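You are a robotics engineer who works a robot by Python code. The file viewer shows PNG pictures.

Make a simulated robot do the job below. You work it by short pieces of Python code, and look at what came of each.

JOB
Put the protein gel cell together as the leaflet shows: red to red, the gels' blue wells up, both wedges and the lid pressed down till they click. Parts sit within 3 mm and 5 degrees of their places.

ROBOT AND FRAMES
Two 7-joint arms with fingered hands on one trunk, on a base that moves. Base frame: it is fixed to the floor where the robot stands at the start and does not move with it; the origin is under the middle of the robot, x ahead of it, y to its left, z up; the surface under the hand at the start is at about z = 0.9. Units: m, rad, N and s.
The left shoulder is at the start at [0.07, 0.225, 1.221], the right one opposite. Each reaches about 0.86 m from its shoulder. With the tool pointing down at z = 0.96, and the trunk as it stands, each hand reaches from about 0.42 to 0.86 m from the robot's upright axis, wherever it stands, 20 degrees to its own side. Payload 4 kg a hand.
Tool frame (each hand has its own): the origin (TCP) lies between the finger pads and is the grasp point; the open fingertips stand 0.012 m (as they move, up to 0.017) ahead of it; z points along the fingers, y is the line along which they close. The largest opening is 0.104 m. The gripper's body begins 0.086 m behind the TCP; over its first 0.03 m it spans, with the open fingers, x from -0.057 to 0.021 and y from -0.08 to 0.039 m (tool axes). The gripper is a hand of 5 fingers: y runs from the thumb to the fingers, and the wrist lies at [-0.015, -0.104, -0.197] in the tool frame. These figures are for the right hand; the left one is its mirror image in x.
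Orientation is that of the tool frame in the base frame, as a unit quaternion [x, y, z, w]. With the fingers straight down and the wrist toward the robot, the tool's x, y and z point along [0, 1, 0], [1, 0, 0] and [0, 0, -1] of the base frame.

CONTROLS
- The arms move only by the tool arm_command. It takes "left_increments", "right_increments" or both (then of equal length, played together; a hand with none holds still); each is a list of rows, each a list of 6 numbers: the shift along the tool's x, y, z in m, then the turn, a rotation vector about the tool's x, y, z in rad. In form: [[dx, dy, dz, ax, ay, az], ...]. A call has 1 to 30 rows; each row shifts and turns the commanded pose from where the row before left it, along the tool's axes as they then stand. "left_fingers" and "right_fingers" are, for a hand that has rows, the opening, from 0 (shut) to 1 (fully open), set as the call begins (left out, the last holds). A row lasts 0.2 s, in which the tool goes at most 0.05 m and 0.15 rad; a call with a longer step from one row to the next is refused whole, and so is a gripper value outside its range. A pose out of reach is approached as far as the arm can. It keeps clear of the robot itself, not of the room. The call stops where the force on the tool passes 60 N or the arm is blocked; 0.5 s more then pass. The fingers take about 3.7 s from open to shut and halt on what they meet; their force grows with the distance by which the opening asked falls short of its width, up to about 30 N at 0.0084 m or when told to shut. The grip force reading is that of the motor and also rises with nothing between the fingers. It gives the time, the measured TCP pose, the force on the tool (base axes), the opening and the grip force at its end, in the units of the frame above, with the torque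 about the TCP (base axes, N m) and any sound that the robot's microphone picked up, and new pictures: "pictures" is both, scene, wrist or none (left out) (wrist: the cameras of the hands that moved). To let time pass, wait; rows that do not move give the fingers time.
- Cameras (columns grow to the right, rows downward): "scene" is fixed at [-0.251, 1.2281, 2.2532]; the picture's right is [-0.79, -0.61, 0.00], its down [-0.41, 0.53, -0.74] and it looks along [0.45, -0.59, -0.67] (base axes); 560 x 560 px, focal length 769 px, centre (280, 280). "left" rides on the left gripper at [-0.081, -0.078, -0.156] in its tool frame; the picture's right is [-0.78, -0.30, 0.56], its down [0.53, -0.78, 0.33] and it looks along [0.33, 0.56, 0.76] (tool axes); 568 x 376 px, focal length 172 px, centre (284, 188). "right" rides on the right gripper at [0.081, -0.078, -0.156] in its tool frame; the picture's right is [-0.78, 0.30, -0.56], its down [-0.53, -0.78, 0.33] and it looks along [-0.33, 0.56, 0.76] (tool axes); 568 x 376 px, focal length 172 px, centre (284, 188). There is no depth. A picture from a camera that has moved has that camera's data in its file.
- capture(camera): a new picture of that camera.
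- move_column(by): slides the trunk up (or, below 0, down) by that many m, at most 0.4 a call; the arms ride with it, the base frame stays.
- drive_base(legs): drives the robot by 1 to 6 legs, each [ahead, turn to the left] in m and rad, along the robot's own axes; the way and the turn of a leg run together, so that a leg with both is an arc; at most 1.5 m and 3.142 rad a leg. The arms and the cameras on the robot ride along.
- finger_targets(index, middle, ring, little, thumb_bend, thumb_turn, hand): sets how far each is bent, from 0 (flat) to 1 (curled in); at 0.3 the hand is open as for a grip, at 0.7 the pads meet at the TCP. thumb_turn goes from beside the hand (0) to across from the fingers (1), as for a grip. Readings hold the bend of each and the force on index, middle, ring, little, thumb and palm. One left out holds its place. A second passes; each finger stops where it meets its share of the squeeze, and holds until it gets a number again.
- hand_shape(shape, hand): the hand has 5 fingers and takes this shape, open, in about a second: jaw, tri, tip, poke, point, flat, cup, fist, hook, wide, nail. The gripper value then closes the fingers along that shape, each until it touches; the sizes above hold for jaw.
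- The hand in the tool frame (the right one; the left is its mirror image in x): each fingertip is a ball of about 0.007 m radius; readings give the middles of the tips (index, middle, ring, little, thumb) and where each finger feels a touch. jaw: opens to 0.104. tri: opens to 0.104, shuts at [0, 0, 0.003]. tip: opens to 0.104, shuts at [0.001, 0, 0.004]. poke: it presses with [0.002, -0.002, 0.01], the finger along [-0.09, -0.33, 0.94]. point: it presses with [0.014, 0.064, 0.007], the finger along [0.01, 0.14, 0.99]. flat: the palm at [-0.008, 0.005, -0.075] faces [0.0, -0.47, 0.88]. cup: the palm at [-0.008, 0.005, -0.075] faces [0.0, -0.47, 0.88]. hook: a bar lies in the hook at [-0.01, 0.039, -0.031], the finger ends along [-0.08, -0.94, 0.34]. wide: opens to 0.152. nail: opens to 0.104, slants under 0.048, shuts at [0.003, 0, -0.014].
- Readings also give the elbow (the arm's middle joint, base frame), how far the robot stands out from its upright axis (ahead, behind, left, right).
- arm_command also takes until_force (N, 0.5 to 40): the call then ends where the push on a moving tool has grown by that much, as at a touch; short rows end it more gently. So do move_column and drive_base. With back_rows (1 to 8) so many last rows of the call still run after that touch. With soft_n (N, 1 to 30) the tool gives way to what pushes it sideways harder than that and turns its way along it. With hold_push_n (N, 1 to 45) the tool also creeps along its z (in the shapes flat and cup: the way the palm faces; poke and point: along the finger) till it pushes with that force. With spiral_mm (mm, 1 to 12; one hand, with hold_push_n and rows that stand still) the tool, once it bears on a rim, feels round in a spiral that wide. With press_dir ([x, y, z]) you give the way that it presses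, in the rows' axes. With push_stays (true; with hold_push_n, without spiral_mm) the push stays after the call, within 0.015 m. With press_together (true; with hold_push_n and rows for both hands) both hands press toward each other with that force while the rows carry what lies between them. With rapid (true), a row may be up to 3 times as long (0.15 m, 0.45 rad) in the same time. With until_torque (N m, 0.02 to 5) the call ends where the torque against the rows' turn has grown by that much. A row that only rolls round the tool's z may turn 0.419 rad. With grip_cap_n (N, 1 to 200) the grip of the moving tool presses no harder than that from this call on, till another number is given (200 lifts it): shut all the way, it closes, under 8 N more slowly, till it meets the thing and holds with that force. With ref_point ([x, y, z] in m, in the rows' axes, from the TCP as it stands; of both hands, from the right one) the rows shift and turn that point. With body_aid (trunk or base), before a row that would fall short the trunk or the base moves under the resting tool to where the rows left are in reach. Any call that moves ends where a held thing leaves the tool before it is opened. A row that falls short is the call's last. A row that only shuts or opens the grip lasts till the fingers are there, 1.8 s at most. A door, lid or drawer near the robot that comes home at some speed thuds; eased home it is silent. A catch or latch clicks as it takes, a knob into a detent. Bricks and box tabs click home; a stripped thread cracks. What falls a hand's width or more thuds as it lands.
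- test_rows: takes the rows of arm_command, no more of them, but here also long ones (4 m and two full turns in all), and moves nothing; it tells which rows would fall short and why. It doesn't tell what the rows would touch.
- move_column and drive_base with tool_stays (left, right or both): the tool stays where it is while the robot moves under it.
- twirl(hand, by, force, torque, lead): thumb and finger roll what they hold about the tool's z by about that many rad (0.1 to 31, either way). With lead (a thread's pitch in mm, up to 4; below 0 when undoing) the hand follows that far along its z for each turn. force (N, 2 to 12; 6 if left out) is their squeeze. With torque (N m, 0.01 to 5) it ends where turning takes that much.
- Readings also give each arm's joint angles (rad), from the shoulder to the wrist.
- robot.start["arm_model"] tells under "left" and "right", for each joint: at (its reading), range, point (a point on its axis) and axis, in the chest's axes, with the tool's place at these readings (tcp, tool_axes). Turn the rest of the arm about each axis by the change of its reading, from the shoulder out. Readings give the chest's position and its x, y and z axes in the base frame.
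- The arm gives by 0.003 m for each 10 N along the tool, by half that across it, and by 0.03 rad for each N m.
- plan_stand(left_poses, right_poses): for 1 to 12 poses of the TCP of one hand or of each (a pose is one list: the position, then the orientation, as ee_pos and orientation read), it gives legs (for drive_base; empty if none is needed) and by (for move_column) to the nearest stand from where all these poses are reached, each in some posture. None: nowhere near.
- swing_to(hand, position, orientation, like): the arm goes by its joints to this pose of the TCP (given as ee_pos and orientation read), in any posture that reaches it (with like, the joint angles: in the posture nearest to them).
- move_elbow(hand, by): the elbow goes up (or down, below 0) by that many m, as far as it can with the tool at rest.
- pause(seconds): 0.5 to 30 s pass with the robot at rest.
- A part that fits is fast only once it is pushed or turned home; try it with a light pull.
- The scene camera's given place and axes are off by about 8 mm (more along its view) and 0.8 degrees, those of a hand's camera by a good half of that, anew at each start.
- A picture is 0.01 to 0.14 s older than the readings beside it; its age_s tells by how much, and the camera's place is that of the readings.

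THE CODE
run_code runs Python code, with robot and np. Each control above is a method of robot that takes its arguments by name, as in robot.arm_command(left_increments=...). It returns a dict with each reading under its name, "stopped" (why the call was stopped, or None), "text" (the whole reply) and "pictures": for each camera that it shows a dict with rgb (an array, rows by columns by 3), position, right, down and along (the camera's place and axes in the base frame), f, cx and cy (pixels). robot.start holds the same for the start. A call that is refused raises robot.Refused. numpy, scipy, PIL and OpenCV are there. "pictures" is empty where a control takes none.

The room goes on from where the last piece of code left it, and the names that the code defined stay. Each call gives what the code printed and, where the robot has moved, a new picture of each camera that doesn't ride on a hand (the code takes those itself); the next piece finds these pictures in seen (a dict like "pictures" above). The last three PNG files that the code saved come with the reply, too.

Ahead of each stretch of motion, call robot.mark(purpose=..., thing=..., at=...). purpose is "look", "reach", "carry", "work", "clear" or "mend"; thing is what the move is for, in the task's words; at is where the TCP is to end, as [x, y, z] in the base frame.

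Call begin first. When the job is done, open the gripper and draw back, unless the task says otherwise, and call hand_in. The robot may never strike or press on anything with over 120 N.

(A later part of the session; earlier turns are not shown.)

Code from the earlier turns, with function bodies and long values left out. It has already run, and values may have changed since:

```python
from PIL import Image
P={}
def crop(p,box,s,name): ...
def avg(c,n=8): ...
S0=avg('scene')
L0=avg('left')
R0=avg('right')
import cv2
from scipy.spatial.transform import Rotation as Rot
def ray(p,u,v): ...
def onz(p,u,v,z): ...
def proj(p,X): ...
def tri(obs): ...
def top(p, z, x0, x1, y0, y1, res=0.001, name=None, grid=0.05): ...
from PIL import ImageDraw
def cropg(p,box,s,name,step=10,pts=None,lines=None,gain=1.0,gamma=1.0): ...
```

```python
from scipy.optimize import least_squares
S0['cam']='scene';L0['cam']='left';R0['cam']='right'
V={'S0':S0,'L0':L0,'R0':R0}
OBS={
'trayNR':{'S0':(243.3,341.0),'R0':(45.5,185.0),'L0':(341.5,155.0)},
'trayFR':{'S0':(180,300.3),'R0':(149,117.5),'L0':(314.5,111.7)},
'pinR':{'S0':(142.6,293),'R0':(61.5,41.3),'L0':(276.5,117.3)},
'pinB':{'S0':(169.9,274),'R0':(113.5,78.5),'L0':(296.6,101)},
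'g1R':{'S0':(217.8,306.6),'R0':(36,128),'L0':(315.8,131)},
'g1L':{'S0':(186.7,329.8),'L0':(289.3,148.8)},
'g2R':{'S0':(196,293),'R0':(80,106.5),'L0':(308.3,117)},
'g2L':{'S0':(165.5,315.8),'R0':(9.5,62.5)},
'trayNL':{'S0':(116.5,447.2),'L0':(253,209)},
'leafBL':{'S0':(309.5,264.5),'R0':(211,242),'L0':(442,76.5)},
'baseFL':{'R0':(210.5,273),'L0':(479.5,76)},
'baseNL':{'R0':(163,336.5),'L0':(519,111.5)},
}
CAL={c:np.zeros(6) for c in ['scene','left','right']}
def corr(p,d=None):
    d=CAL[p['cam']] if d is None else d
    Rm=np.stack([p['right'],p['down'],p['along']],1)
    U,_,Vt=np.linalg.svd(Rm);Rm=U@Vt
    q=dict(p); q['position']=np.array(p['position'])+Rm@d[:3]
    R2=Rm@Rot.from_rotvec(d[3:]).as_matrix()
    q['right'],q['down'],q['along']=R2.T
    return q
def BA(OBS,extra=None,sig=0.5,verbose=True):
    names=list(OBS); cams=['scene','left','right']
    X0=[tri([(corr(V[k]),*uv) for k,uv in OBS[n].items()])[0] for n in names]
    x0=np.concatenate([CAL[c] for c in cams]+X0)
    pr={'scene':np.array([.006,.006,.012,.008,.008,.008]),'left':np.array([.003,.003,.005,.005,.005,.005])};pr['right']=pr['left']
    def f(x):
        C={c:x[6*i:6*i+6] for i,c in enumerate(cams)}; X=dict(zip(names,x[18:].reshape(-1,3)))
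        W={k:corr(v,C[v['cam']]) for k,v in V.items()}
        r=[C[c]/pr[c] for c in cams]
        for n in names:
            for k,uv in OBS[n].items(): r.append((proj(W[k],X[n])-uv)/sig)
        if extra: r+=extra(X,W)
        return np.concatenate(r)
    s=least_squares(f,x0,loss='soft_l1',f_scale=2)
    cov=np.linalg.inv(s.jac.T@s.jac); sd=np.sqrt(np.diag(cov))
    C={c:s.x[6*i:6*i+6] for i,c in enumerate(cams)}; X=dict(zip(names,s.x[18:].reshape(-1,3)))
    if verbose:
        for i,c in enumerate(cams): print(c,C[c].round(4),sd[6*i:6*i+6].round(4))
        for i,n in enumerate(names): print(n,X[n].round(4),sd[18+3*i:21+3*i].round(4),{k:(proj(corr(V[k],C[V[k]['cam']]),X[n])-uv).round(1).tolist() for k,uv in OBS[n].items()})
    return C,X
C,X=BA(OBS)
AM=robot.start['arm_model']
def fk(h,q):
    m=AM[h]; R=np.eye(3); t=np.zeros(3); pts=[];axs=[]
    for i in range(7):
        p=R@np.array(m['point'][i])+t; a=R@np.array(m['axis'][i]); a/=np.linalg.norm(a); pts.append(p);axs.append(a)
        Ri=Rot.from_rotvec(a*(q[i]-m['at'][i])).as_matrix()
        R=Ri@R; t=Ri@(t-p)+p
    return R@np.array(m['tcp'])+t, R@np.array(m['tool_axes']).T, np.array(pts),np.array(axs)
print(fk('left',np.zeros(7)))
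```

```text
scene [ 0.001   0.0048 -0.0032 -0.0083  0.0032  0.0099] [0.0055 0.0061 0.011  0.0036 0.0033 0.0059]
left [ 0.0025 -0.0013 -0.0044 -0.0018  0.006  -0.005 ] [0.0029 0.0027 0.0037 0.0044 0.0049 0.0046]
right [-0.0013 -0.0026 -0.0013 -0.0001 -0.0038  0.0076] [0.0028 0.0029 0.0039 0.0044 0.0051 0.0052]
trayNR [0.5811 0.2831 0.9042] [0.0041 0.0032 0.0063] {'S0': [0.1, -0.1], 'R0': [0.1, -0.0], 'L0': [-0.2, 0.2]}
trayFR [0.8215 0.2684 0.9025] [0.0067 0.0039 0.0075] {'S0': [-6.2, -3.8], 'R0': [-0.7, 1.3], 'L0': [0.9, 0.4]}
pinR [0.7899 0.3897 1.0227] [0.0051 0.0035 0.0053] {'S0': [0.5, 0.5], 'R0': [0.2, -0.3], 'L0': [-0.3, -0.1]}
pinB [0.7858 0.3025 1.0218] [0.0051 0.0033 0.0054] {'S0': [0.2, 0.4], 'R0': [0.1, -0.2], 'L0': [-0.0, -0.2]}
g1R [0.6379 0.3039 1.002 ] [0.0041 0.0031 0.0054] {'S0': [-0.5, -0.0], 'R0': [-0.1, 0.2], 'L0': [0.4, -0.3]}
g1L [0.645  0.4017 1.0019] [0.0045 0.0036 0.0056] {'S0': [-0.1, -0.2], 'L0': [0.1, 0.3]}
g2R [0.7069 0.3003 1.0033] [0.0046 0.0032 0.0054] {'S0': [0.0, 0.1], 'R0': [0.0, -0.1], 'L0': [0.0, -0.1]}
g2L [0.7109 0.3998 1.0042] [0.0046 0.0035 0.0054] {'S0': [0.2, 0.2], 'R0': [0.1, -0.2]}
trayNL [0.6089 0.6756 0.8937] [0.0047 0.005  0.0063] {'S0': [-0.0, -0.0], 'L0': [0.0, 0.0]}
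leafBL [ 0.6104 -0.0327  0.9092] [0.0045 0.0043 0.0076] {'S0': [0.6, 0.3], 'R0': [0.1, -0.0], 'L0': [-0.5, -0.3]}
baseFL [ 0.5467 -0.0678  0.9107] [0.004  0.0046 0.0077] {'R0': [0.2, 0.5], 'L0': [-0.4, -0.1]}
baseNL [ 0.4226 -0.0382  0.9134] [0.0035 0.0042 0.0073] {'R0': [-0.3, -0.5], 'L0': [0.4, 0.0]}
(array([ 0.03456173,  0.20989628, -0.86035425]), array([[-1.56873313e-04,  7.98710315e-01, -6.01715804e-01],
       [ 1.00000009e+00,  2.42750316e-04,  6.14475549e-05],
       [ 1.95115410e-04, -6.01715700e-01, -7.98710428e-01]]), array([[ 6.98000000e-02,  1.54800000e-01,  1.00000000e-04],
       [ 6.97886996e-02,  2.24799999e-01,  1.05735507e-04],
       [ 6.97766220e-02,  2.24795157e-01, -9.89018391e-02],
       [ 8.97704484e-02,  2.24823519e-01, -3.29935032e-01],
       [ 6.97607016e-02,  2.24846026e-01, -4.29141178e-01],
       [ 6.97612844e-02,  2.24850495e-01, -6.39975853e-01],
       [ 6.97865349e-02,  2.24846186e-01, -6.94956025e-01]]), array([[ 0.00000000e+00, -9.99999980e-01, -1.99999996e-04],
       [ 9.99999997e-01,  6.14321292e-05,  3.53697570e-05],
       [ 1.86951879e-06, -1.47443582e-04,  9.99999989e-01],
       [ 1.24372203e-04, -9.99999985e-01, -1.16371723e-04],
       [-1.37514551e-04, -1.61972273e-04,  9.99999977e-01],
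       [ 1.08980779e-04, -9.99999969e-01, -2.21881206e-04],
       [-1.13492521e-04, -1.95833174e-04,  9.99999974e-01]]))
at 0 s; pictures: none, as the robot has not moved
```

```python
def Ryaw(psi,tx=0,ty=0):
    p=np.radians(psi); y=np.array([np.cos(p),np.sin(p),0]); z=np.array([0,0,-1.]); x=np.cross(y,z)
    return np.stack([x,y,z],1)@Rot.from_euler('XY',[tx,ty],degrees=True).as_matrix()
def pose(p,R): return list(map(float,p))+list(map(float,Rot.from_matrix(R).as_quat()))
def ik(h,p,R,q0,chest=(0,0,0,1.221),it=60,w=0.1):
    Rc=Rot.from_euler('z',chest[2]).as_matrix(); pc=np.array([chest[0],chest[1],chest[3]])
    pt=Rc.T@(np.array(p)-pc); Rt=Rc.T@R; q=np.array(q0,float); rg=np.array(AM[h]['range'])
    mid=rg.mean(1); half=(rg[:,1]-rg[:,0])/2
    for k in range(it):
        t,Rr,pts,axs=fk(h,q)
        e=np.concatenate([pt-t,0.3*Rot.from_matrix(Rt@Rr.T).as_rotvec()])
        J=np.concatenate([np.cross(axs,t-pts).T,0.3*axs.T])
        Ji=J.T@np.linalg.inv(J@J.T+1e-4*np.eye(6))
        dq=Ji@e+((np.eye(7)-Ji@J)@(-w*((q-mid)/half)**5) if k<it-6 else 0)
        n=np.abs(dq).max(); 
        if n>0.2: dq*=0.2/n
        q=np.clip(q+dq,rg[:,0]+.02,rg[:,1]-.02)
    t,Rr,pts,axs=fk(h,q)
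    e=np.concatenate([pt-t,0.3*Rot.from_matrix(Rt@Rr.T).as_rotvec()])
    return q,np.linalg.norm(e),np.minimum(q-rg[:,0],rg[:,1]-q).min(),(Rc@pts.T).T+pc
ql=robot.start['left_joint angles']
for chest in [(0.07,0,0,1.221),(0.07,0,0,1.3),(0.07,-0.01,-0.3,1.221),(0.07,-0.01,-0.3,1.3),(0.07,-0.01,-0.3,1.4),(0.07,-0.02,-0.5,1.35)]:
    print(chest)
    q,e,m,pts=ik('left',[0.75,0.6,0.96],Ryaw(87),ql,chest); print(' lid87',q.round(2),round(e,4),round(m,2))
    q,e,m,pts=ik('left',[0.76,0.49,1.0],Ryaw(-3),ql,chest); print(' wedge',q.round(2),round(e,4),round(m,2))
    q,e,m,pts=ik('left',[0.465,-0.125,1.01],Ryaw(-12),ql,chest); print(' tank',q.round(2),round(e,4),round(m,2),pts[3].round(2))
    q,e,m,pts=ik('left',[0.788,0.346,1.0],Ryaw(-3),ql,chest); print(' core',q.round(2),round(e,4),round(m,2))
    for s in np.linspace(0,1,13):
        p=np.array([0.788,0.346,1.13])*(1-s)+s*np.array([0.465,-0.125,1.13])
        q,e,m,pts=ik('left',p,Ryaw(-3-189.5*s),q,chest,it=25)
        if round(s*12)%4==0: print('   ',round(s,2),q.round(2),round(e,4),round(m,2),pts[3].round(2))
    q,e,m,pts=ik('left',[0.465,-0.125,1.01],Ryaw(-192.5),q,chest); print(' in',q.round(2),round(e,4),round(m,2),pts[3].round(2))
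r=robot.plan_stand(left_poses=[pose([0.788,0.346,1.0],Ryaw(-3)),pose([0.465,-0.125,1.01],Ryaw(-192.5)),pose([0.465,-0.125,1.13],Ryaw(-192.5)),pose([0.465,-0.125,1.01],Ryaw(-12.5)),pose([0.76,0.49,1.0],Ryaw(-3))]);print(r['text'])
```

```text
(0.07, 0, 0, 1.221)
 lid87 [-1.13  2.55  0.36  0.51  2.   -1.07  1.47] 0.1967 0.02
 wedge [ 1.09  0.8  -0.56  0.92  1.01 -1.21 -0.2 ] 0.0 0.8
 tank [-1.13  2.55  1.3   2.22  1.06 -1.42  2.12] 0.2978 0.02 [0.4  0.39 1.34]
 core [-1.13  2.52  0.63  1.13  2.04 -0.51  0.27] 0.0265 0.02
    0.0 [-1.03  2.49  0.82  1.06  2.   -0.83  0.21] 0.0 0.08 [0.38 0.41 1.35]
    0.33 [-1.08  2.42  1.08  1.34  2.39 -1.02 -0.77] 0.0 0.07 [0.37 0.43 1.34]
    0.67 [-1.13  2.55  1.27  1.34  2.6  -1.41 -1.45] 0.1078 0.02 [0.4  0.39 1.34]
    1.0 [-1.13  2.55  1.41  1.45  2.58 -1.66 -1.93] 0.3155 0.02 [0.4  0.39 1.34]
 in [-1.13  2.55  1.24  1.55  2.5  -1.43 -2.02] 0.3359 0.02 [0.4  0.39 1.34]
(0.07, 0, 0, 1.3)
 lid87 [-1.13  2.55  0.3   0.58  2.02 -0.94  1.58] 0.2638 0.02
 wedge [ 0.98  0.76 -0.56  0.85  1.03 -1.05 -0.25] 0.0 0.82
 tank [-1.13  2.55  1.14  2.27  0.85 -1.43  2.3 ] 0.3521 0.02 [0.4  0.4  1.41]
 core [-1.13  2.55  0.5   1.11  2.14 -0.32  0.26] 0.1091 0.02
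    0.0 [-1.11  2.49  0.71  1.12  2.01 -0.64  0.26] 0.0 0.05 [0.39 0.41 1.41]
    0.33 [-1.13  2.43  0.94  1.39  2.46 -0.83 -0.87] 0.0059 0.02 [0.38 0.43 1.4 ]
    0.67 [-1.13  2.55  1.11  1.4   2.63 -1.24 -1.57] 0.1225 0.02 [0.4  0.4  1.41]
    1.0 [-1.13  2.55  1.3   1.52  2.52 -1.51 -2.  ] 0.3252 0.02 [0.4  0.39 1.42]
 in [-1.13  2.55  1.14  1.58  2.44 -1.29 -2.07] 0.3665 0.02 [0.4  0.4  1.41]
(0.07, -0.01, -0.3, 1.221)
 lid87 [ 1.01  1.07 -0.63  0.7   0.45 -1.46  1.31] 0.0 0.54
 wedge [ 0.86  1.45 -0.82  1.15  1.54 -0.94 -0.1 ] 0.0 1.07
 tank [-1.13  2.55  1.22  2.3   1.1  -1.49  2.17] 0.1521 0.02 [0.5  0.27 1.34]
 core [ 0.76  1.2  -0.53  1.4   1.08 -1.15  0.29] 0.0 0.85
    0.0 [ 1.15  1.17 -0.59  1.35  1.09 -1.46  0.22] 0.0 0.55 [0.42 0.43 1.18]
    0.33 [ 1.2   1.2  -0.75  1.61  1.76 -1.48 -0.47] 0.0 0.53 [0.42 0.44 1.19]
    0.67 [ 1.47  0.85 -1.1   1.64  2.13 -1.68 -1.04] 0.0 0.33 [0.49 0.34 1.21]
    1.0 [ 1.72  0.23 -1.45  1.42  2.34 -1.87 -1.68] 0.0 0.13 [0.53 0.14 1.27]
 in [ 1.53  0.25 -1.56  1.48  2.16 -1.72 -1.78] 0.0 0.28 [0.53 0.15 1.21]
(0.07, -0.01, -0.3, 1.3)
 lid87 [ 0.99  1.01 -0.82  0.52  0.58 -1.26  1.39] 0.0 0.49
 wedge [ 0.81  1.41 -0.99  1.09  1.64 -0.73 -0.15] 0.0 1.06
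 tank [-1.13  2.55  1.03  2.31  0.88 -1.43  2.35] 0.212 0.02 [0.5  0.27 1.41]
 core [ 0.71  1.21 -0.71  1.35  1.1  -0.92  0.34] 0.0 1.08
    0.0 [ 0.97  1.24 -0.67  1.4   1.14 -1.23  0.29] 0.0 0.78 [0.4  0.45 1.25]
    0.33 [ 0.94  1.23 -0.69  1.66  1.72 -1.31 -0.54] 0.0 0.7 [0.4  0.45 1.24]
    0.67 [ 1.25  0.87 -1.04  1.69  1.99 -1.61 -1.11] 0.0 0.4 [0.48 0.35 1.24]
    1.0 [ 1.58  0.24 -1.49  1.48  2.21 -1.79 -1.73] 0.0 0.22 [0.53 0.15 1.3 ]
 in [ 1.38  0.24 -1.6   1.44  2.02 -1.66 -1.85] 0.0 0.35 [0.53 0.14 1.24]
(0.07, -0.01, -0.3, 1.4)
 lid87 [ 1.01  0.78 -1.02  0.05  0.72 -0.93  1.36] 0.017 0.02
 wedge [ 0.69  1.25 -1.03  0.9   1.78 -0.55 -0.32] 0.0 0.86
 tank [-1.13  2.55  0.83  2.29  0.62 -1.44  2.57] 0.3154 0.02 [0.5  0.27 1.51]
 core [ 0.69  1.12 -0.91  1.19  1.09 -0.67  0.35] 0.0 1.15
    0.0 [ 0.85  1.26 -0.84  1.38  1.15 -0.95  0.36] 0.0 1.06 [0.39 0.45 1.33]
    0.33 [ 0.77  1.24 -0.79  1.64  1.71 -1.06 -0.65] 0.0 0.88 [0.38 0.45 1.32]
    0.67 [ 1.02  0.85 -1.02  1.67  1.84 -1.51 -1.24] 0.0 0.5 [0.47 0.35 1.29]
    1.0 [ 1.39  0.24 -1.54  1.45  2.02 -1.71 -1.81] 0.0 0.3 [0.53 0.15 1.34]
 in [ 1.19  0.19 -1.61  1.29  1.84 -1.61 -1.97] 0.0 0.4 [0.51 0.13 1.28]
(0.07, -0.02, -0.5, 1.35)
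 lid87 [ 0.84  1.23 -1.33  0.42  1.2  -0.99  1.45] 0.0 0.39
 wedge [ 1.09  1.63 -1.74  1.03  2.35 -0.44 -0.56] 0.0 0.51
 tank [-1.13  2.55  0.8   2.37  0.73 -1.44  2.57] 0.1761 0.02 [0.55 0.17 1.46]
 core [ 0.76  1.56 -1.25  1.37  1.37 -0.48  0.46] 0.0 1.0
    0.0 [ 0.9   1.7  -1.07  1.49  1.45 -0.8   0.35] 0.0 0.87 [0.39 0.44 1.37]
    0.33 [ 1.04  1.7  -1.17  1.76  2.04 -0.92 -0.75] 0.0 0.75 [0.38 0.44 1.37]
    0.67 [ 1.08  1.26 -1.06  1.86  2.05 -1.42 -1.22] 0.0 0.59 [0.48 0.36 1.3 ]
    1.0 [ 1.43  0.57 -1.45  1.73  2.1  -1.7  -1.65] 0.0 0.3 [0.57 0.15 1.31]
 in [ 1.25  0.54 -1.56  1.63  1.91 -1.57 -1.8 ] 0.0 0.44 [0.56 0.14 1.26]
legs: [[0.15, 0.0], [0.0, -0.262]]
by: 0.0
at 0 s; pictures: scene
```

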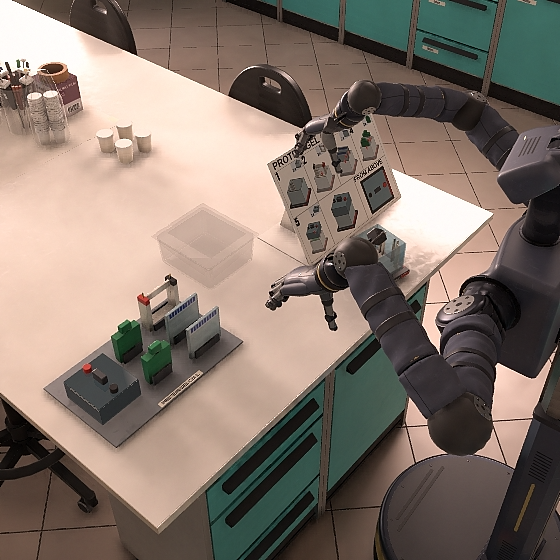

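```python
CAL.update(C)
cropg(S0,(300,400,560,560),4,'a.png',step=20,gamma=0.7);cropg(L0,(380,120,568,376),4,'b.png',step=20,gamma=0.7);cropg(R0,(155,265,270,376),10,'c.png')
print(tri([(corr(S0),267,164),(corr(R0),287,160)]))
for uv in [(158,528),(493,213)]: print(onz(corr(S0),*uv,0.9))
print(onz(corr(S0),401,196,0.905))
for chest in [(0.07,-0.01,-0.3,1.32),(0.05,-0.01,-0.35,1.32),(0.04,-0.01,-0.3,1.30),(0.0,0,-0.45,1.30)]:
    print(chest)
    qs=[0.8,1.2,-0.7,1.35,1.1,-0.9,0.3]
    for nm,p,ps in [('lid',[0.745,0.585,0.96],87),('wedge',[0.76,0.48,1.0],-3),('core',[0.788,0.346,1.0],-3),('tank',[0.47,-0.12,1.01],-12.5),('tankhi',[0.43,-0.11,1.14],-12.5)]:
        q,e,m,pts=ik('left',p,Ryaw(ps),qs,chest); print(' ',nm,q.round(2),round(e,4),round(m,2),pts[3].round(2),pts[5].round(2))
```

```text
(array([ 0.75987757, -0.0471007 ,  1.15748236]), [[0.3, 0.5], [0.5, -0.6]])
[0.40463187 0.76129214 0.9       ]
[ 0.32631847 -0.54000603  0.9       ]
[ 0.57705585 -0.44725948  0.905     ]
(0.07, -0.01, -0.3, 1.32)
  lid [ 0.88  1.01 -0.72  0.62  0.53 -1.29  1.45] 0.0 0.58 [0.43 0.4  1.21] [0.72 0.48 1.16]
  wedge [ 0.53  1.34 -0.65  1.1   1.51 -0.75 -0.12] 0.0 1.07 [0.35 0.47 1.25] [0.66 0.5  1.2 ]
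  core [ 0.7   1.2  -0.75  1.33  1.09 -0.87  0.35] 0.0 1.13 [0.39 0.44 1.23] [0.68 0.37 1.2 ]
  tank [ 0.96  0.36 -1.41  2.17  0.38 -1.89  1.58] 0.0 0.11 [0.48 0.2  1.14] [ 0.37 -0.08  1.21]
  tankhi [ 1.9   0.28 -1.76  2.34  1.19 -1.63  2.15] 0.0 0.17 [0.52 0.16 1.42] [ 0.33 -0.07  1.34]
(0.05, -0.01, -0.35, 1.32)
  lid [ 0.95  0.98 -0.72  0.43  0.51 -1.21  1.38] 0.0 0.39 [0.44 0.37 1.22] [0.72 0.48 1.16]
  wedge [ 0.51  1.35 -0.62  1.02  1.57 -0.75 -0.18] 0.0 0.98 [0.35 0.46 1.26] [0.66 0.5  1.2 ]
  core [ 0.68  1.22 -0.73  1.26  1.14 -0.85  0.3 ] 0.0 1.16 [0.38 0.43 1.23] [0.68 0.37 1.2 ]
  tank [ 0.96  0.44 -1.38  2.17  0.4  -1.86  1.57] 0.0 0.15 [0.47 0.2  1.15] [ 0.37 -0.08  1.21]
  tankhi [ 1.87  0.38 -1.76  2.34  1.16 -1.65  2.1 ] 0.0 0.17 [0.51 0.17 1.41] [ 0.33 -0.07  1.34]
(0.04, -0.01, -0.3, 1.3)
  lid [ 1.19  0.81 -0.75  0.12  0.38 -1.12  1.28] 0.001 0.09 [0.46 0.34 1.23] [0.72 0.48 1.16]
  wedge [ 0.72  1.24 -0.64  0.96  1.42 -0.88 -0.19] 0.0 0.92 [0.35 0.45 1.22] [0.66 0.5  1.2 ]
  core [ 0.82  1.11 -0.75  1.19  1.1  -0.94  0.24] 0.0 1.07 [0.38 0.42 1.2 ] [0.68 0.37 1.2 ]
  tank [ 1.1   0.4  -1.43  2.13  0.51 -1.82  1.6 ] 0.0 0.19 [0.47 0.21 1.16] [ 0.37 -0.08  1.21]
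  tankhi [ 1.9   0.36 -1.72  2.28  1.2  -1.62  2.01] 0.0 0.23 [0.49 0.19 1.4 ] [ 0.33 -0.07  1.34]
(0.0, 0, -0.45, 1.3)
  lid [ 1.04  0.99 -0.56  0.25  0.34 -1.18  1.28] 0.0181 0.22 [0.43 0.34 1.22] [0.71 0.47 1.16]
  wedge [ 0.59  1.33 -0.57  0.82  1.58 -0.83 -0.29] 0.0 0.78 [0.36 0.43 1.24] [0.66 0.5  1.2 ]
  core [ 0.73  1.23 -0.69  1.09  1.21 -0.88  0.19] 0.0 1.06 [0.38 0.41 1.22] [0.68 0.37 1.2 ]
  tank [ 1.06  0.59 -1.35  2.14  0.52 -1.78  1.58] 0.0 0.23 [0.46 0.21 1.17] [ 0.37 -0.08  1.21]
  tankhi [ 1.85  0.57 -1.7   2.29  1.16 -1.67  1.94] 0.0 0.22 [0.48 0.2  1.38] [ 0.33 -0.07  1.34]
at 0 s; pictures: a.png, b.png, c.png
```

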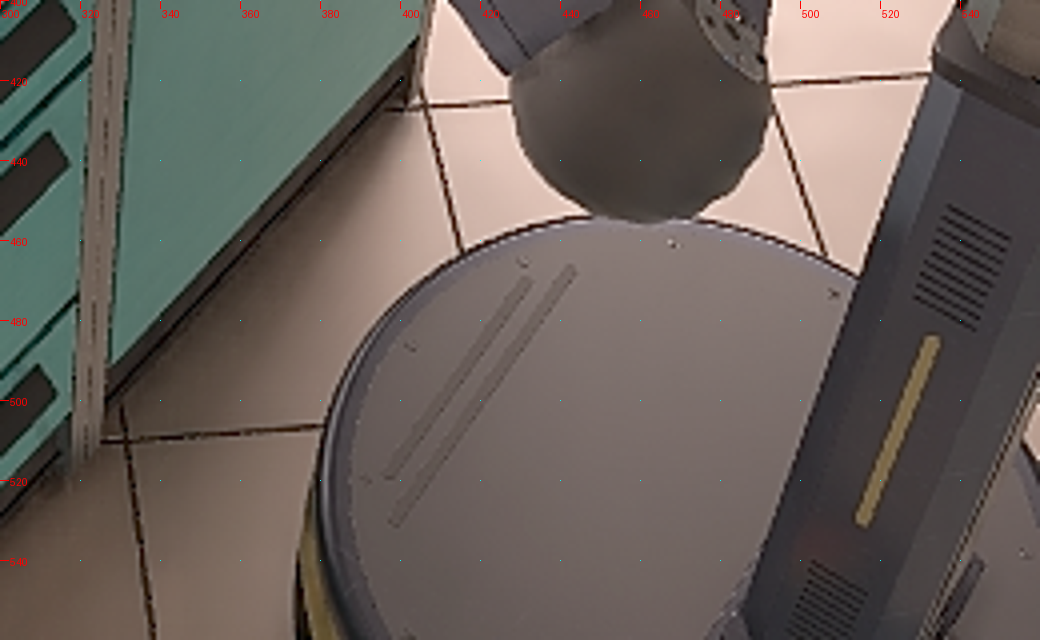

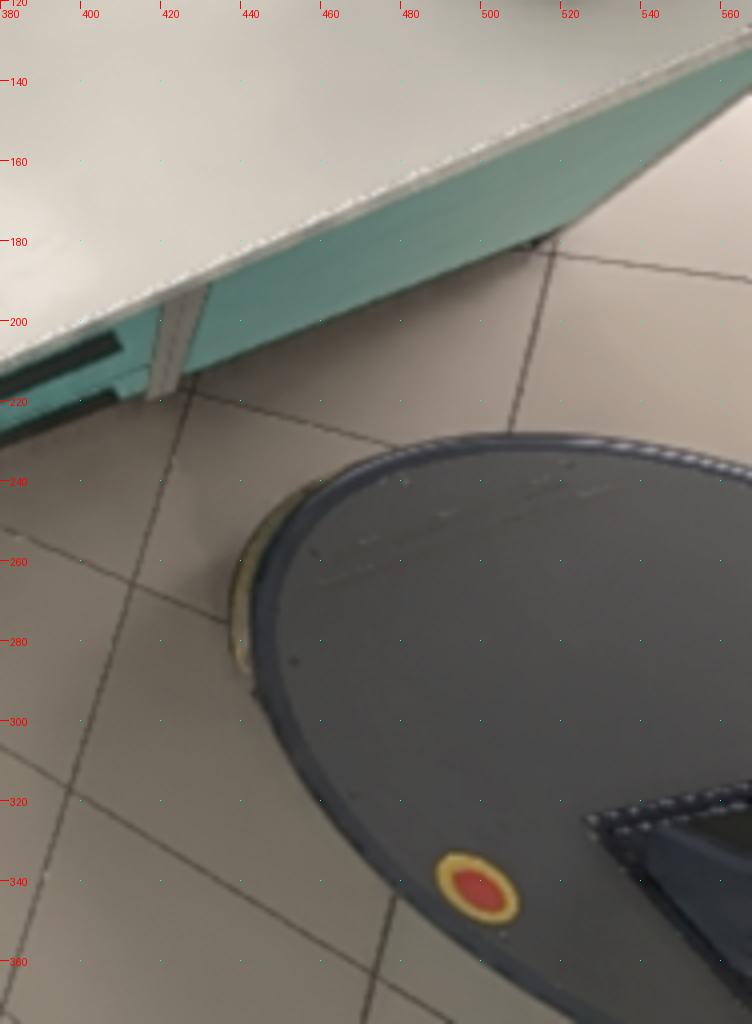

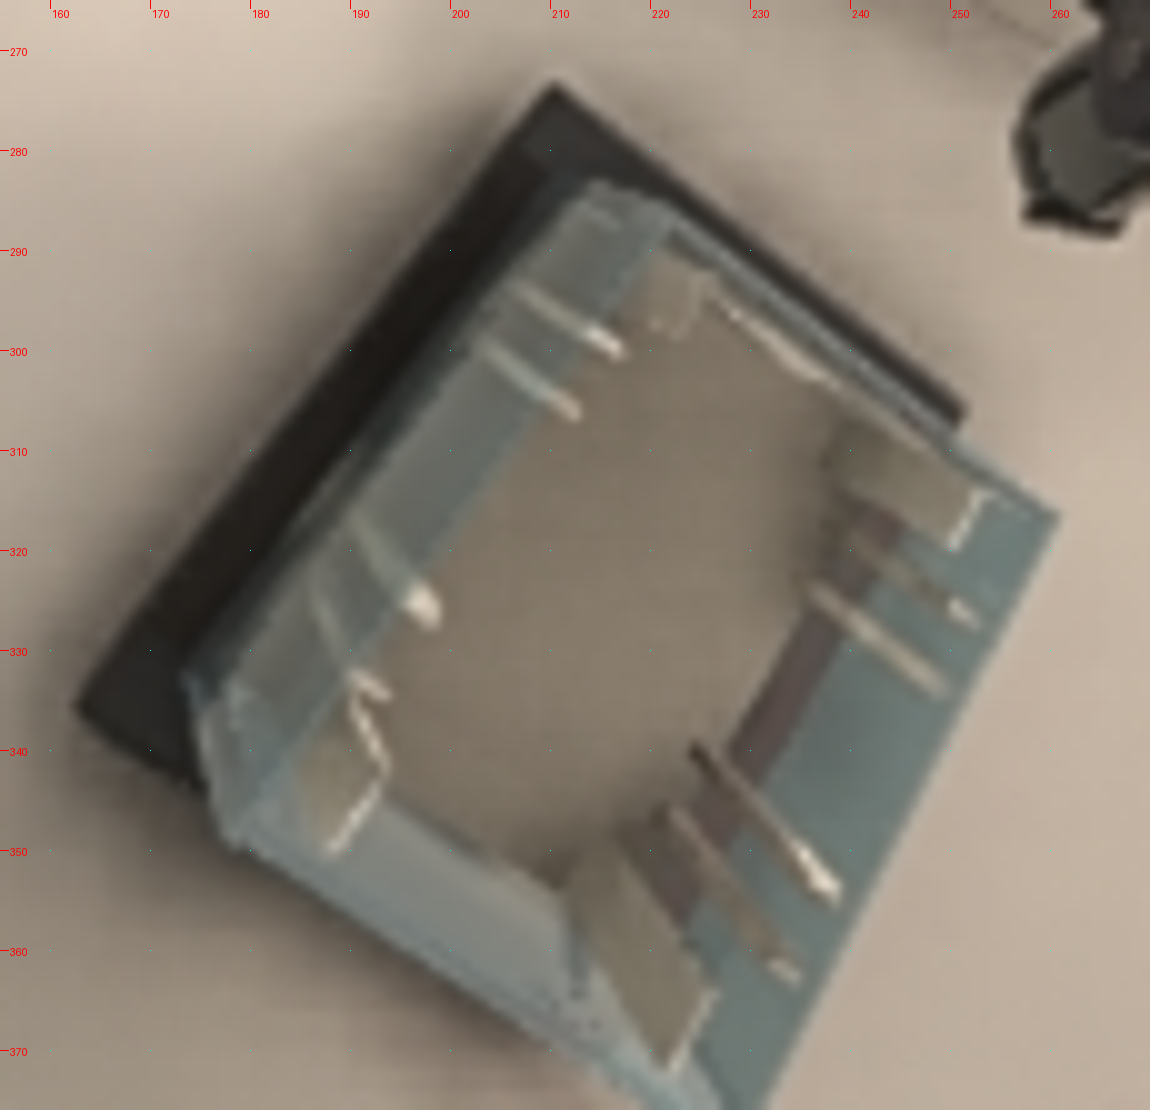

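```python
ST={}
def upd(r):
    global ST
    ST=r; return r
def show(r,h=('left','right')):
    print('t',r['time_s'],'stopped',r['stopped'],'base',r['robot x, y, heading'],'chest',r['chest position'])
    for k in ([h] if isinstance(h,str) else h):
        R=Rot.from_quat(r[k+'_orientation']).as_matrix()
        print(k,r[k+'_ee_pos'],'yaw',round(np.degrees(np.arctan2(R[1,1],R[0,1])),2),'z',R[:,2].round(3),'F',r[k+'_force'],'M',r[k+'_moment'],'w',r[k+'_gripper_width'],r[k+'_gripper_force'],'q',r[k+'_joint angles'],'el',r[k+'_elbow'])
    for l in r['text'].split('\n'):
        if not any(l.startswith(s) for s in ['left_','right_','time_s','trunk','robot x','stands','chest']): print('  >>',l)
def snap(c,name,n=6):
    ps=[robot.capture(camera=c)['pictures'][c] for i in range(n)]
    p=dict(ps[-1]); p['rgb']=np.mean([q['rgb'].astype(float) for q in ps[1:]],0).round().astype(np.uint8); p['cam']=c; p['st']=ST; V[name]=p; return p
robot.mark(purpose='reach',thing='electrode core',at=[0.502,0.238,1.343])
r=upd(robot.move_column(by=0.11)); show(r)
r=upd(robot.drive_base(legs=[[0.06,-0.35]])); show(r)
S1=snap('scene','S1');L1=snap('left','L1');R1=snap('right','R1')
crop(L1,(0,0,568,376),2,'a.png');crop(R1,(0,0,568,376),2,'b.png');
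```

```text
t 1.9 stopped None base [-0.0002, -0.0004, 0.0] chest [0.0001, 0.0004, 1.3317]
left [0.3318, 0.3849, 1.3407] yaw 0.0 z [ 0.  0. -1.] F [-0.3, 0.4, 0.3] M [0.0, 0.01, 0.01] w 0.1038 0.0 q [0.944, 2.072, -0.33, 2.25, 1.957, -1.285, 0.464] el [-0.0432, 0.5173, 1.4368]
right [0.6094, -0.0463, 1.3432] yaw -0.16 z [ 0.  0. -1.] F [0.3, 0.0, 0.0] M [0.01, 0.02, -0.02] w 0.104 0.0 q [1.887, 0.351, -1.379, 1.436, -1.887, 1.6, -2.091] el [0.3694, -0.3185, 1.4351]
t 4.0 stopped None base [0.0583, -0.0105, -0.34] chest [0.0589, -0.0098, 1.3321]
left [0.5009, 0.2409, 1.3429] yaw -19.79 z [ 0.002  0.001 -1.   ] F [-0.1, -0.5, 0.1] M [0.01, -0.03, 0.02] w 0.1038 0.0 q [0.939, 2.07, -0.325, 2.248, 1.957, -1.286, 0.466] el [0.1949, 0.492, 1.4363]
right [0.6168, -0.2581, 1.3434] yaw -19.54 z [ 0.002  0.001 -1.   ] F [-0.3, 0.5, -0.6] M [0.01, 0.0, 0.01] w 0.104 0.0 q [1.888, 0.351, -1.377, 1.435, -1.885, 1.602, -2.093] el [0.2999, -0.4341, 1.4322]
at 4 s; pictures: scene, a.png, b.png
```

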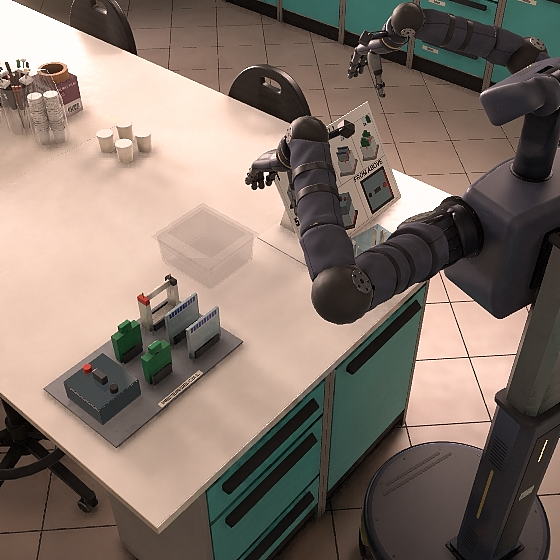

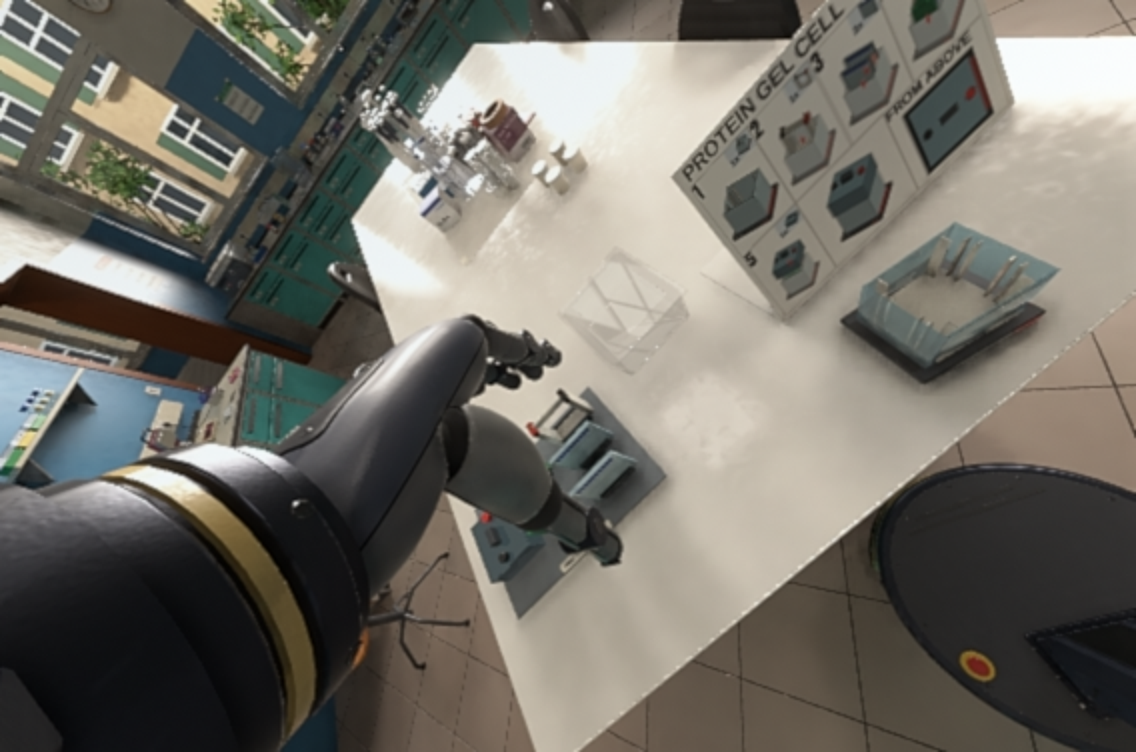

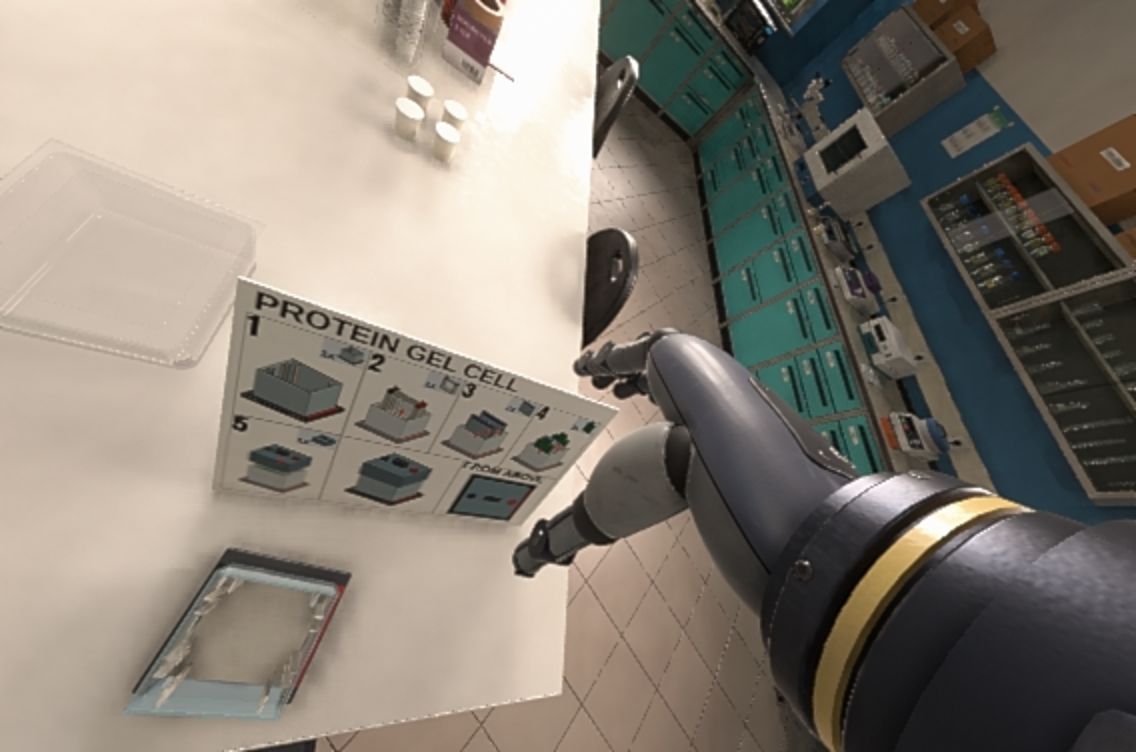

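```python
cropg(R1,(55,260,185,370),9,'a.png');cropg(L1,(412,100,540,200),9,'b.png')
def rect(p,quad,W,H,name):
    M=cv2.getPerspectiveTransform(np.float32(quad)-0.5,np.float32([[0,0],[W,0],[W,H],[0,H]]))
    im=cv2.warpPerspective(p['rgb'],M,(W,H),flags=cv2.INTER_CUBIC); Image.fromarray(im).save(name)
rect(R1,[(119,139),(310,203.5),(260,263),(106,246)],1260,900,'c.png')
```

```text
at 4 s; pictures: a.png, b.png, c.png
```

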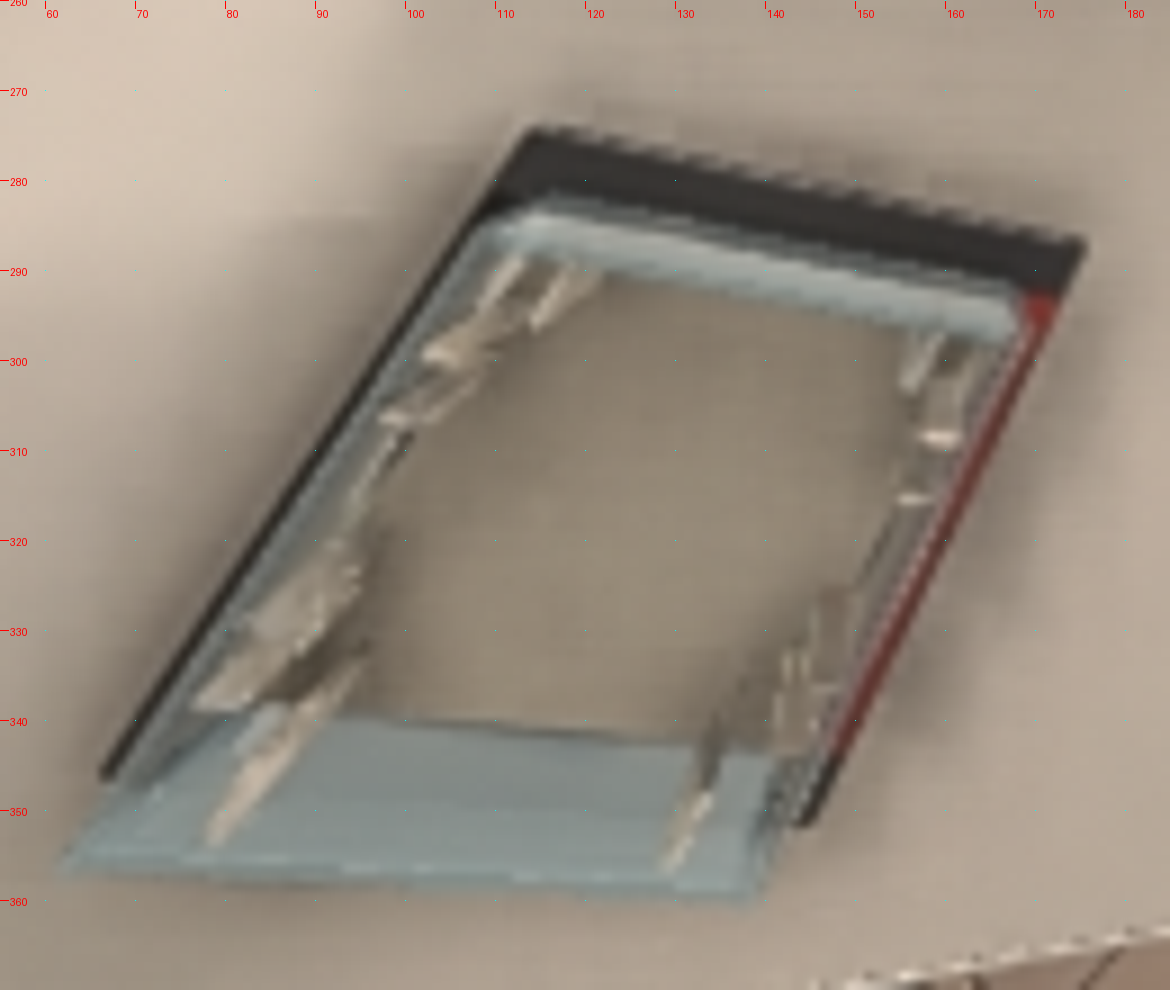

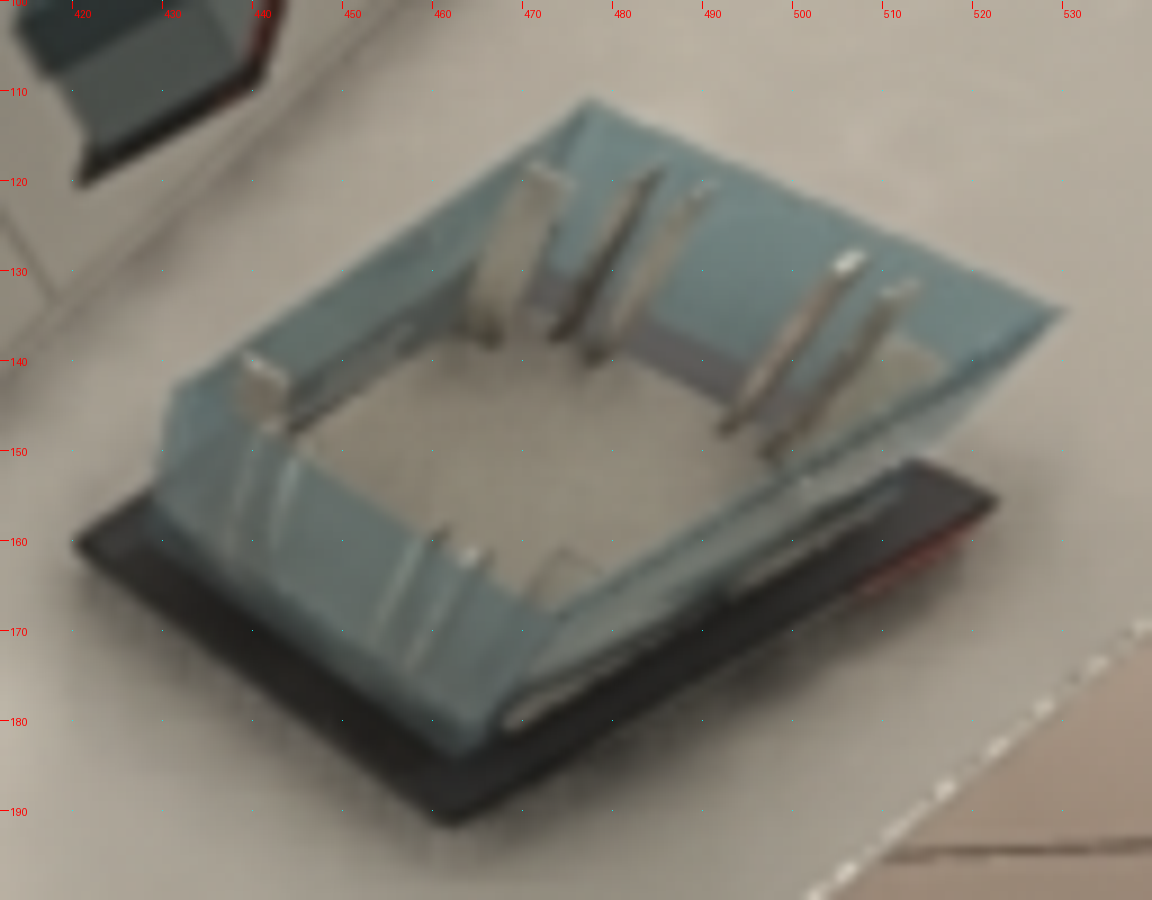

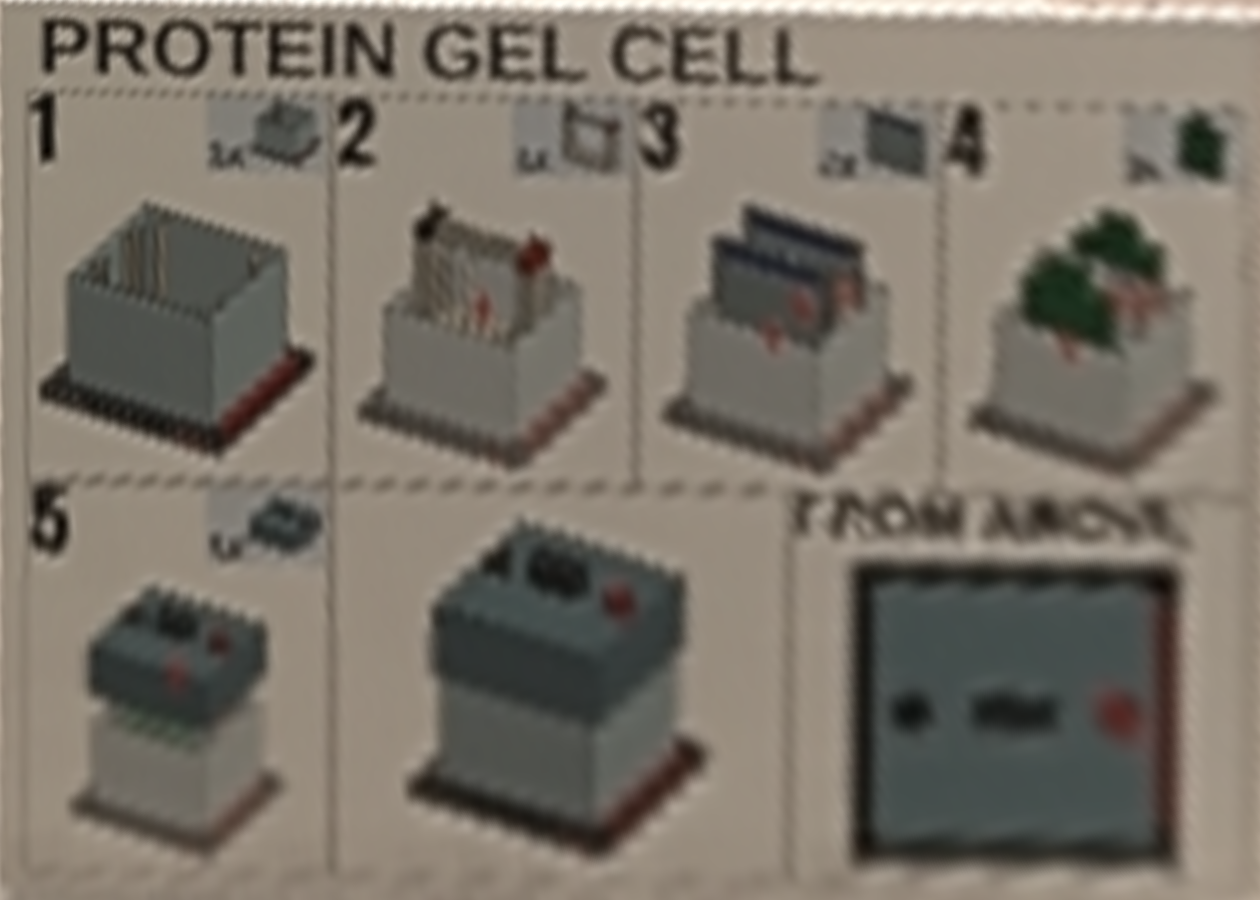

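```python
DV={}  # per view pose noise
def cam(k):
    p=V[k]; return corr(p,CAL[p['cam']]+DV.get(k,np.zeros(6)))
def BA(OBS,extra=None,sig=0.5,verbose=True,only=None):
    names=list(OBS); cams=['scene','left','right']
    used=sorted({k for n in names for k in OBS[n]}); vs=[k for k in used if V[k]['cam']!='scene']
    X0=[tri([(cam(k),*uv) for k,uv in OBS[n].items()])[0] for n in names]
    x0=np.concatenate([CAL[c] for c in cams]+[DV.get(k,np.zeros(6)) for k in vs]+X0); o=18+6*len(vs)
    pr={'scene':np.array([.006,.006,.012,.008,.008,.008]),'left':np.array([.003,.003,.005,.005,.005,.005])};pr['right']=pr['left']
    pv=np.array([.0008]*3+[.002]*3)
    def un(x): return {c:x[6*i:6*i+6] for i,c in enumerate(cams)},{k:x[18+6*i:24+6*i] for i,k in enumerate(vs)},dict(zip(names,x[o:].reshape(-1,3)))
    def f(x):
        C,D,X=un(x)
        W={k:corr(V[k],C[V[k]['cam']]+D.get(k,0)) for k in used}
        r=[C[c]/pr[c] for c in cams]+[D[k]/pv for k in vs]
        for n in names:
            for k,uv in OBS[n].items(): r.append((proj(W[k],X[n])-uv)/sig)
        if extra: r+=extra(X,W)
        return np.concatenate(r)
    s=least_squares(f,x0,loss='soft_l1',f_scale=2,x_scale=0.003)
    cov=np.linalg.inv(s.jac.T@s.jac); sd=np.sqrt(np.diag(cov))
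    C,D,X=un(s.x); CAL.update(C); DV.update(D)
    if verbose:
        for i,c in enumerate(cams): print(c,C[c].round(4),sd[6*i:6*i+6].round(4))
        for i,n in enumerate(names):
            if only is None or n in only: print(n,X[n].round(4),sd[o+3*i:o+3+3*i].round(4),{k:(proj(cam(k),X[n])-uv).round(1).tolist() for k,uv in OBS[n].items()})
    return X
del OBS['trayFR']['S0']
OBS['baseFL'].update({'R1':(114,273.8),'L1':(420,160)})
OBS['baseNL'].update({'R1':(65.8,346.5)})
OBS['baseFR']={'R0':(252,305.8),'R1':(175.7,286.6)}
OBS['baseNR']={'R1':(145.3,352),'L1':(523.3,155.5)}
OBS['rimFR']={'R0':(261.2,316.4),'L1':(477.4,110.6),'S0':(377.3,224)}
OBS['rimNR']={'R1':(139,360.3),'L1':(531,134.3),'S0':(406.3,243.3)}
OBS['rimNL']={'R1':(60.5,357),'R0':(177.3,349.3)}
OBS['leafBL'].update({'R1':(106,246),'L1':(392.5,160.5)})
OBS['leafTL']={'S0':(267,164),'R0':(287,160.5),'R1':(119,139),'L1':(335.5,88)}
OBS['trayNR']['L1']=(333,238)
X=BA(OBS)
```

```text
scene [-0.0032  0.0007 -0.0008 -0.0109  0.0053  0.009 ] [0.0056 0.0055 0.0089 0.0033 0.0032 0.0043]
left [ 0.0038  0.0005 -0.0037  0.0009  0.0029 -0.0047] [0.0029 0.0024 0.0035 0.004  0.0041 0.0037]
right [-0.0015 -0.0041 -0.0029  0.0032 -0.0022  0.0041] [0.0025 0.0028 0.0038 0.0043 0.0041 0.0035]
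trayNR [0.5814 0.2841 0.9039] [0.0037 0.0031 0.005 ] {'S0': [-0.1, -0.1], 'R0': [-0.1, -0.0], 'L0': [-0.2, 0.2], 'L1': [0.5, -0.4]}
trayFR [0.8267 0.2714 0.9035] [0.0055 0.0038 0.0061] {'R0': [-0.0, 0.0], 'L0': [-0.0, -0.0]}
pinR [0.789  0.3909 1.0238] [0.0045 0.0036 0.0045] {'S0': [0.3, 0.2], 'R0': [0.2, -0.1], 'L0': [-0.4, 0.0]}
pinB [0.7851 0.3038 1.0228] [0.0045 0.0033 0.0046] {'S0': [0.1, 0.1], 'R0': [0.0, 0.1], 'L0': [-0.2, -0.1]}
g1R [0.6378 0.3049 1.0023] [0.0038 0.0031 0.0045] {'S0': [-0.7, -0.1], 'R0': [-0.2, 0.3], 'L0': [0.3, -0.3]}
g1L [0.6446 0.4025 1.0022] [0.0043 0.0036 0.0049] {'S0': [-0.1, -0.2], 'L0': [0.1, 0.3]}
g2R [0.7066 0.3015 1.0039] [0.0041 0.0032 0.0046] {'S0': [-0.1, -0.1], 'R0': [-0.1, 0.2], 'L0': [-0.1, -0.1]}
g2L [0.7103 0.4009 1.0049] [0.0042 0.0035 0.0045] {'S0': [0.1, 0.1], 'R0': [0.0, -0.1]}
trayNL [0.6084 0.676  0.8946] [0.0045 0.0048 0.0055] {'S0': [-0.0, -0.0], 'L0': [0.0, 0.1]}
leafBL [ 0.611  -0.0336  0.906 ] [0.0039 0.0029 0.0054] {'S0': [0.7, 0.5], 'R0': [-0.1, 0.7], 'L0': [-0.0, -0.0], 'R1': [-0.3, -1.1], 'L1': [-0.4, -0.6]}
baseFL [ 0.5486 -0.0688  0.9072] [0.0036 0.0029 0.0055] {'R0': [0.2, 0.5], 'L0': [-0.5, -0.0], 'R1': [0.0, 0.1], 'L1': [0.0, -0.1]}
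baseNL [ 0.4232 -0.0389  0.9102] [0.0032 0.0027 0.0054] {'R0': [-0.5, -0.6], 'L0': [0.6, 0.0], 'R1': [-0.0, -0.2]}
baseFR [ 0.5171 -0.2024  0.9078] [0.0037 0.0033 0.007 ] {'R0': [0.0, -0.2], 'R1': [0.0, 0.2]}
baseNR [ 0.3902 -0.1728  0.907 ] [0.0034 0.0031 0.0064] {'R1': [-0.1, -0.2], 'L1': [0.1, 0.0]}
rimFR [ 0.5071 -0.188   0.9958] [0.0034 0.0039 0.006 ] {'R0': [0.3, 0.2], 'L1': [-0.2, 0.4], 'S0': [0.1, -0.1]}
rimNR [ 0.4062 -0.1637  0.9963] [0.0032 0.0029 0.0052] {'R1': [0.1, 0.1], 'L1': [-0.0, 0.1], 'S0': [-0.1, -0.0]}
rimNL [ 0.432  -0.0551  0.999 ] [0.0031 0.0026 0.0055] {'R1': [0.1, 0.2], 'R0': [0.0, -0.2]}
leafTL [ 0.7601 -0.0455  1.1583] [0.0041 0.0028 0.0042] {'S0': [0.0, -0.1], 'R0': [0.0, -0.4], 'R1': [0.0, 0.0], 'L1': [0.5, 0.2]}
at 4 s; pictures: none, as the robot has not moved
```

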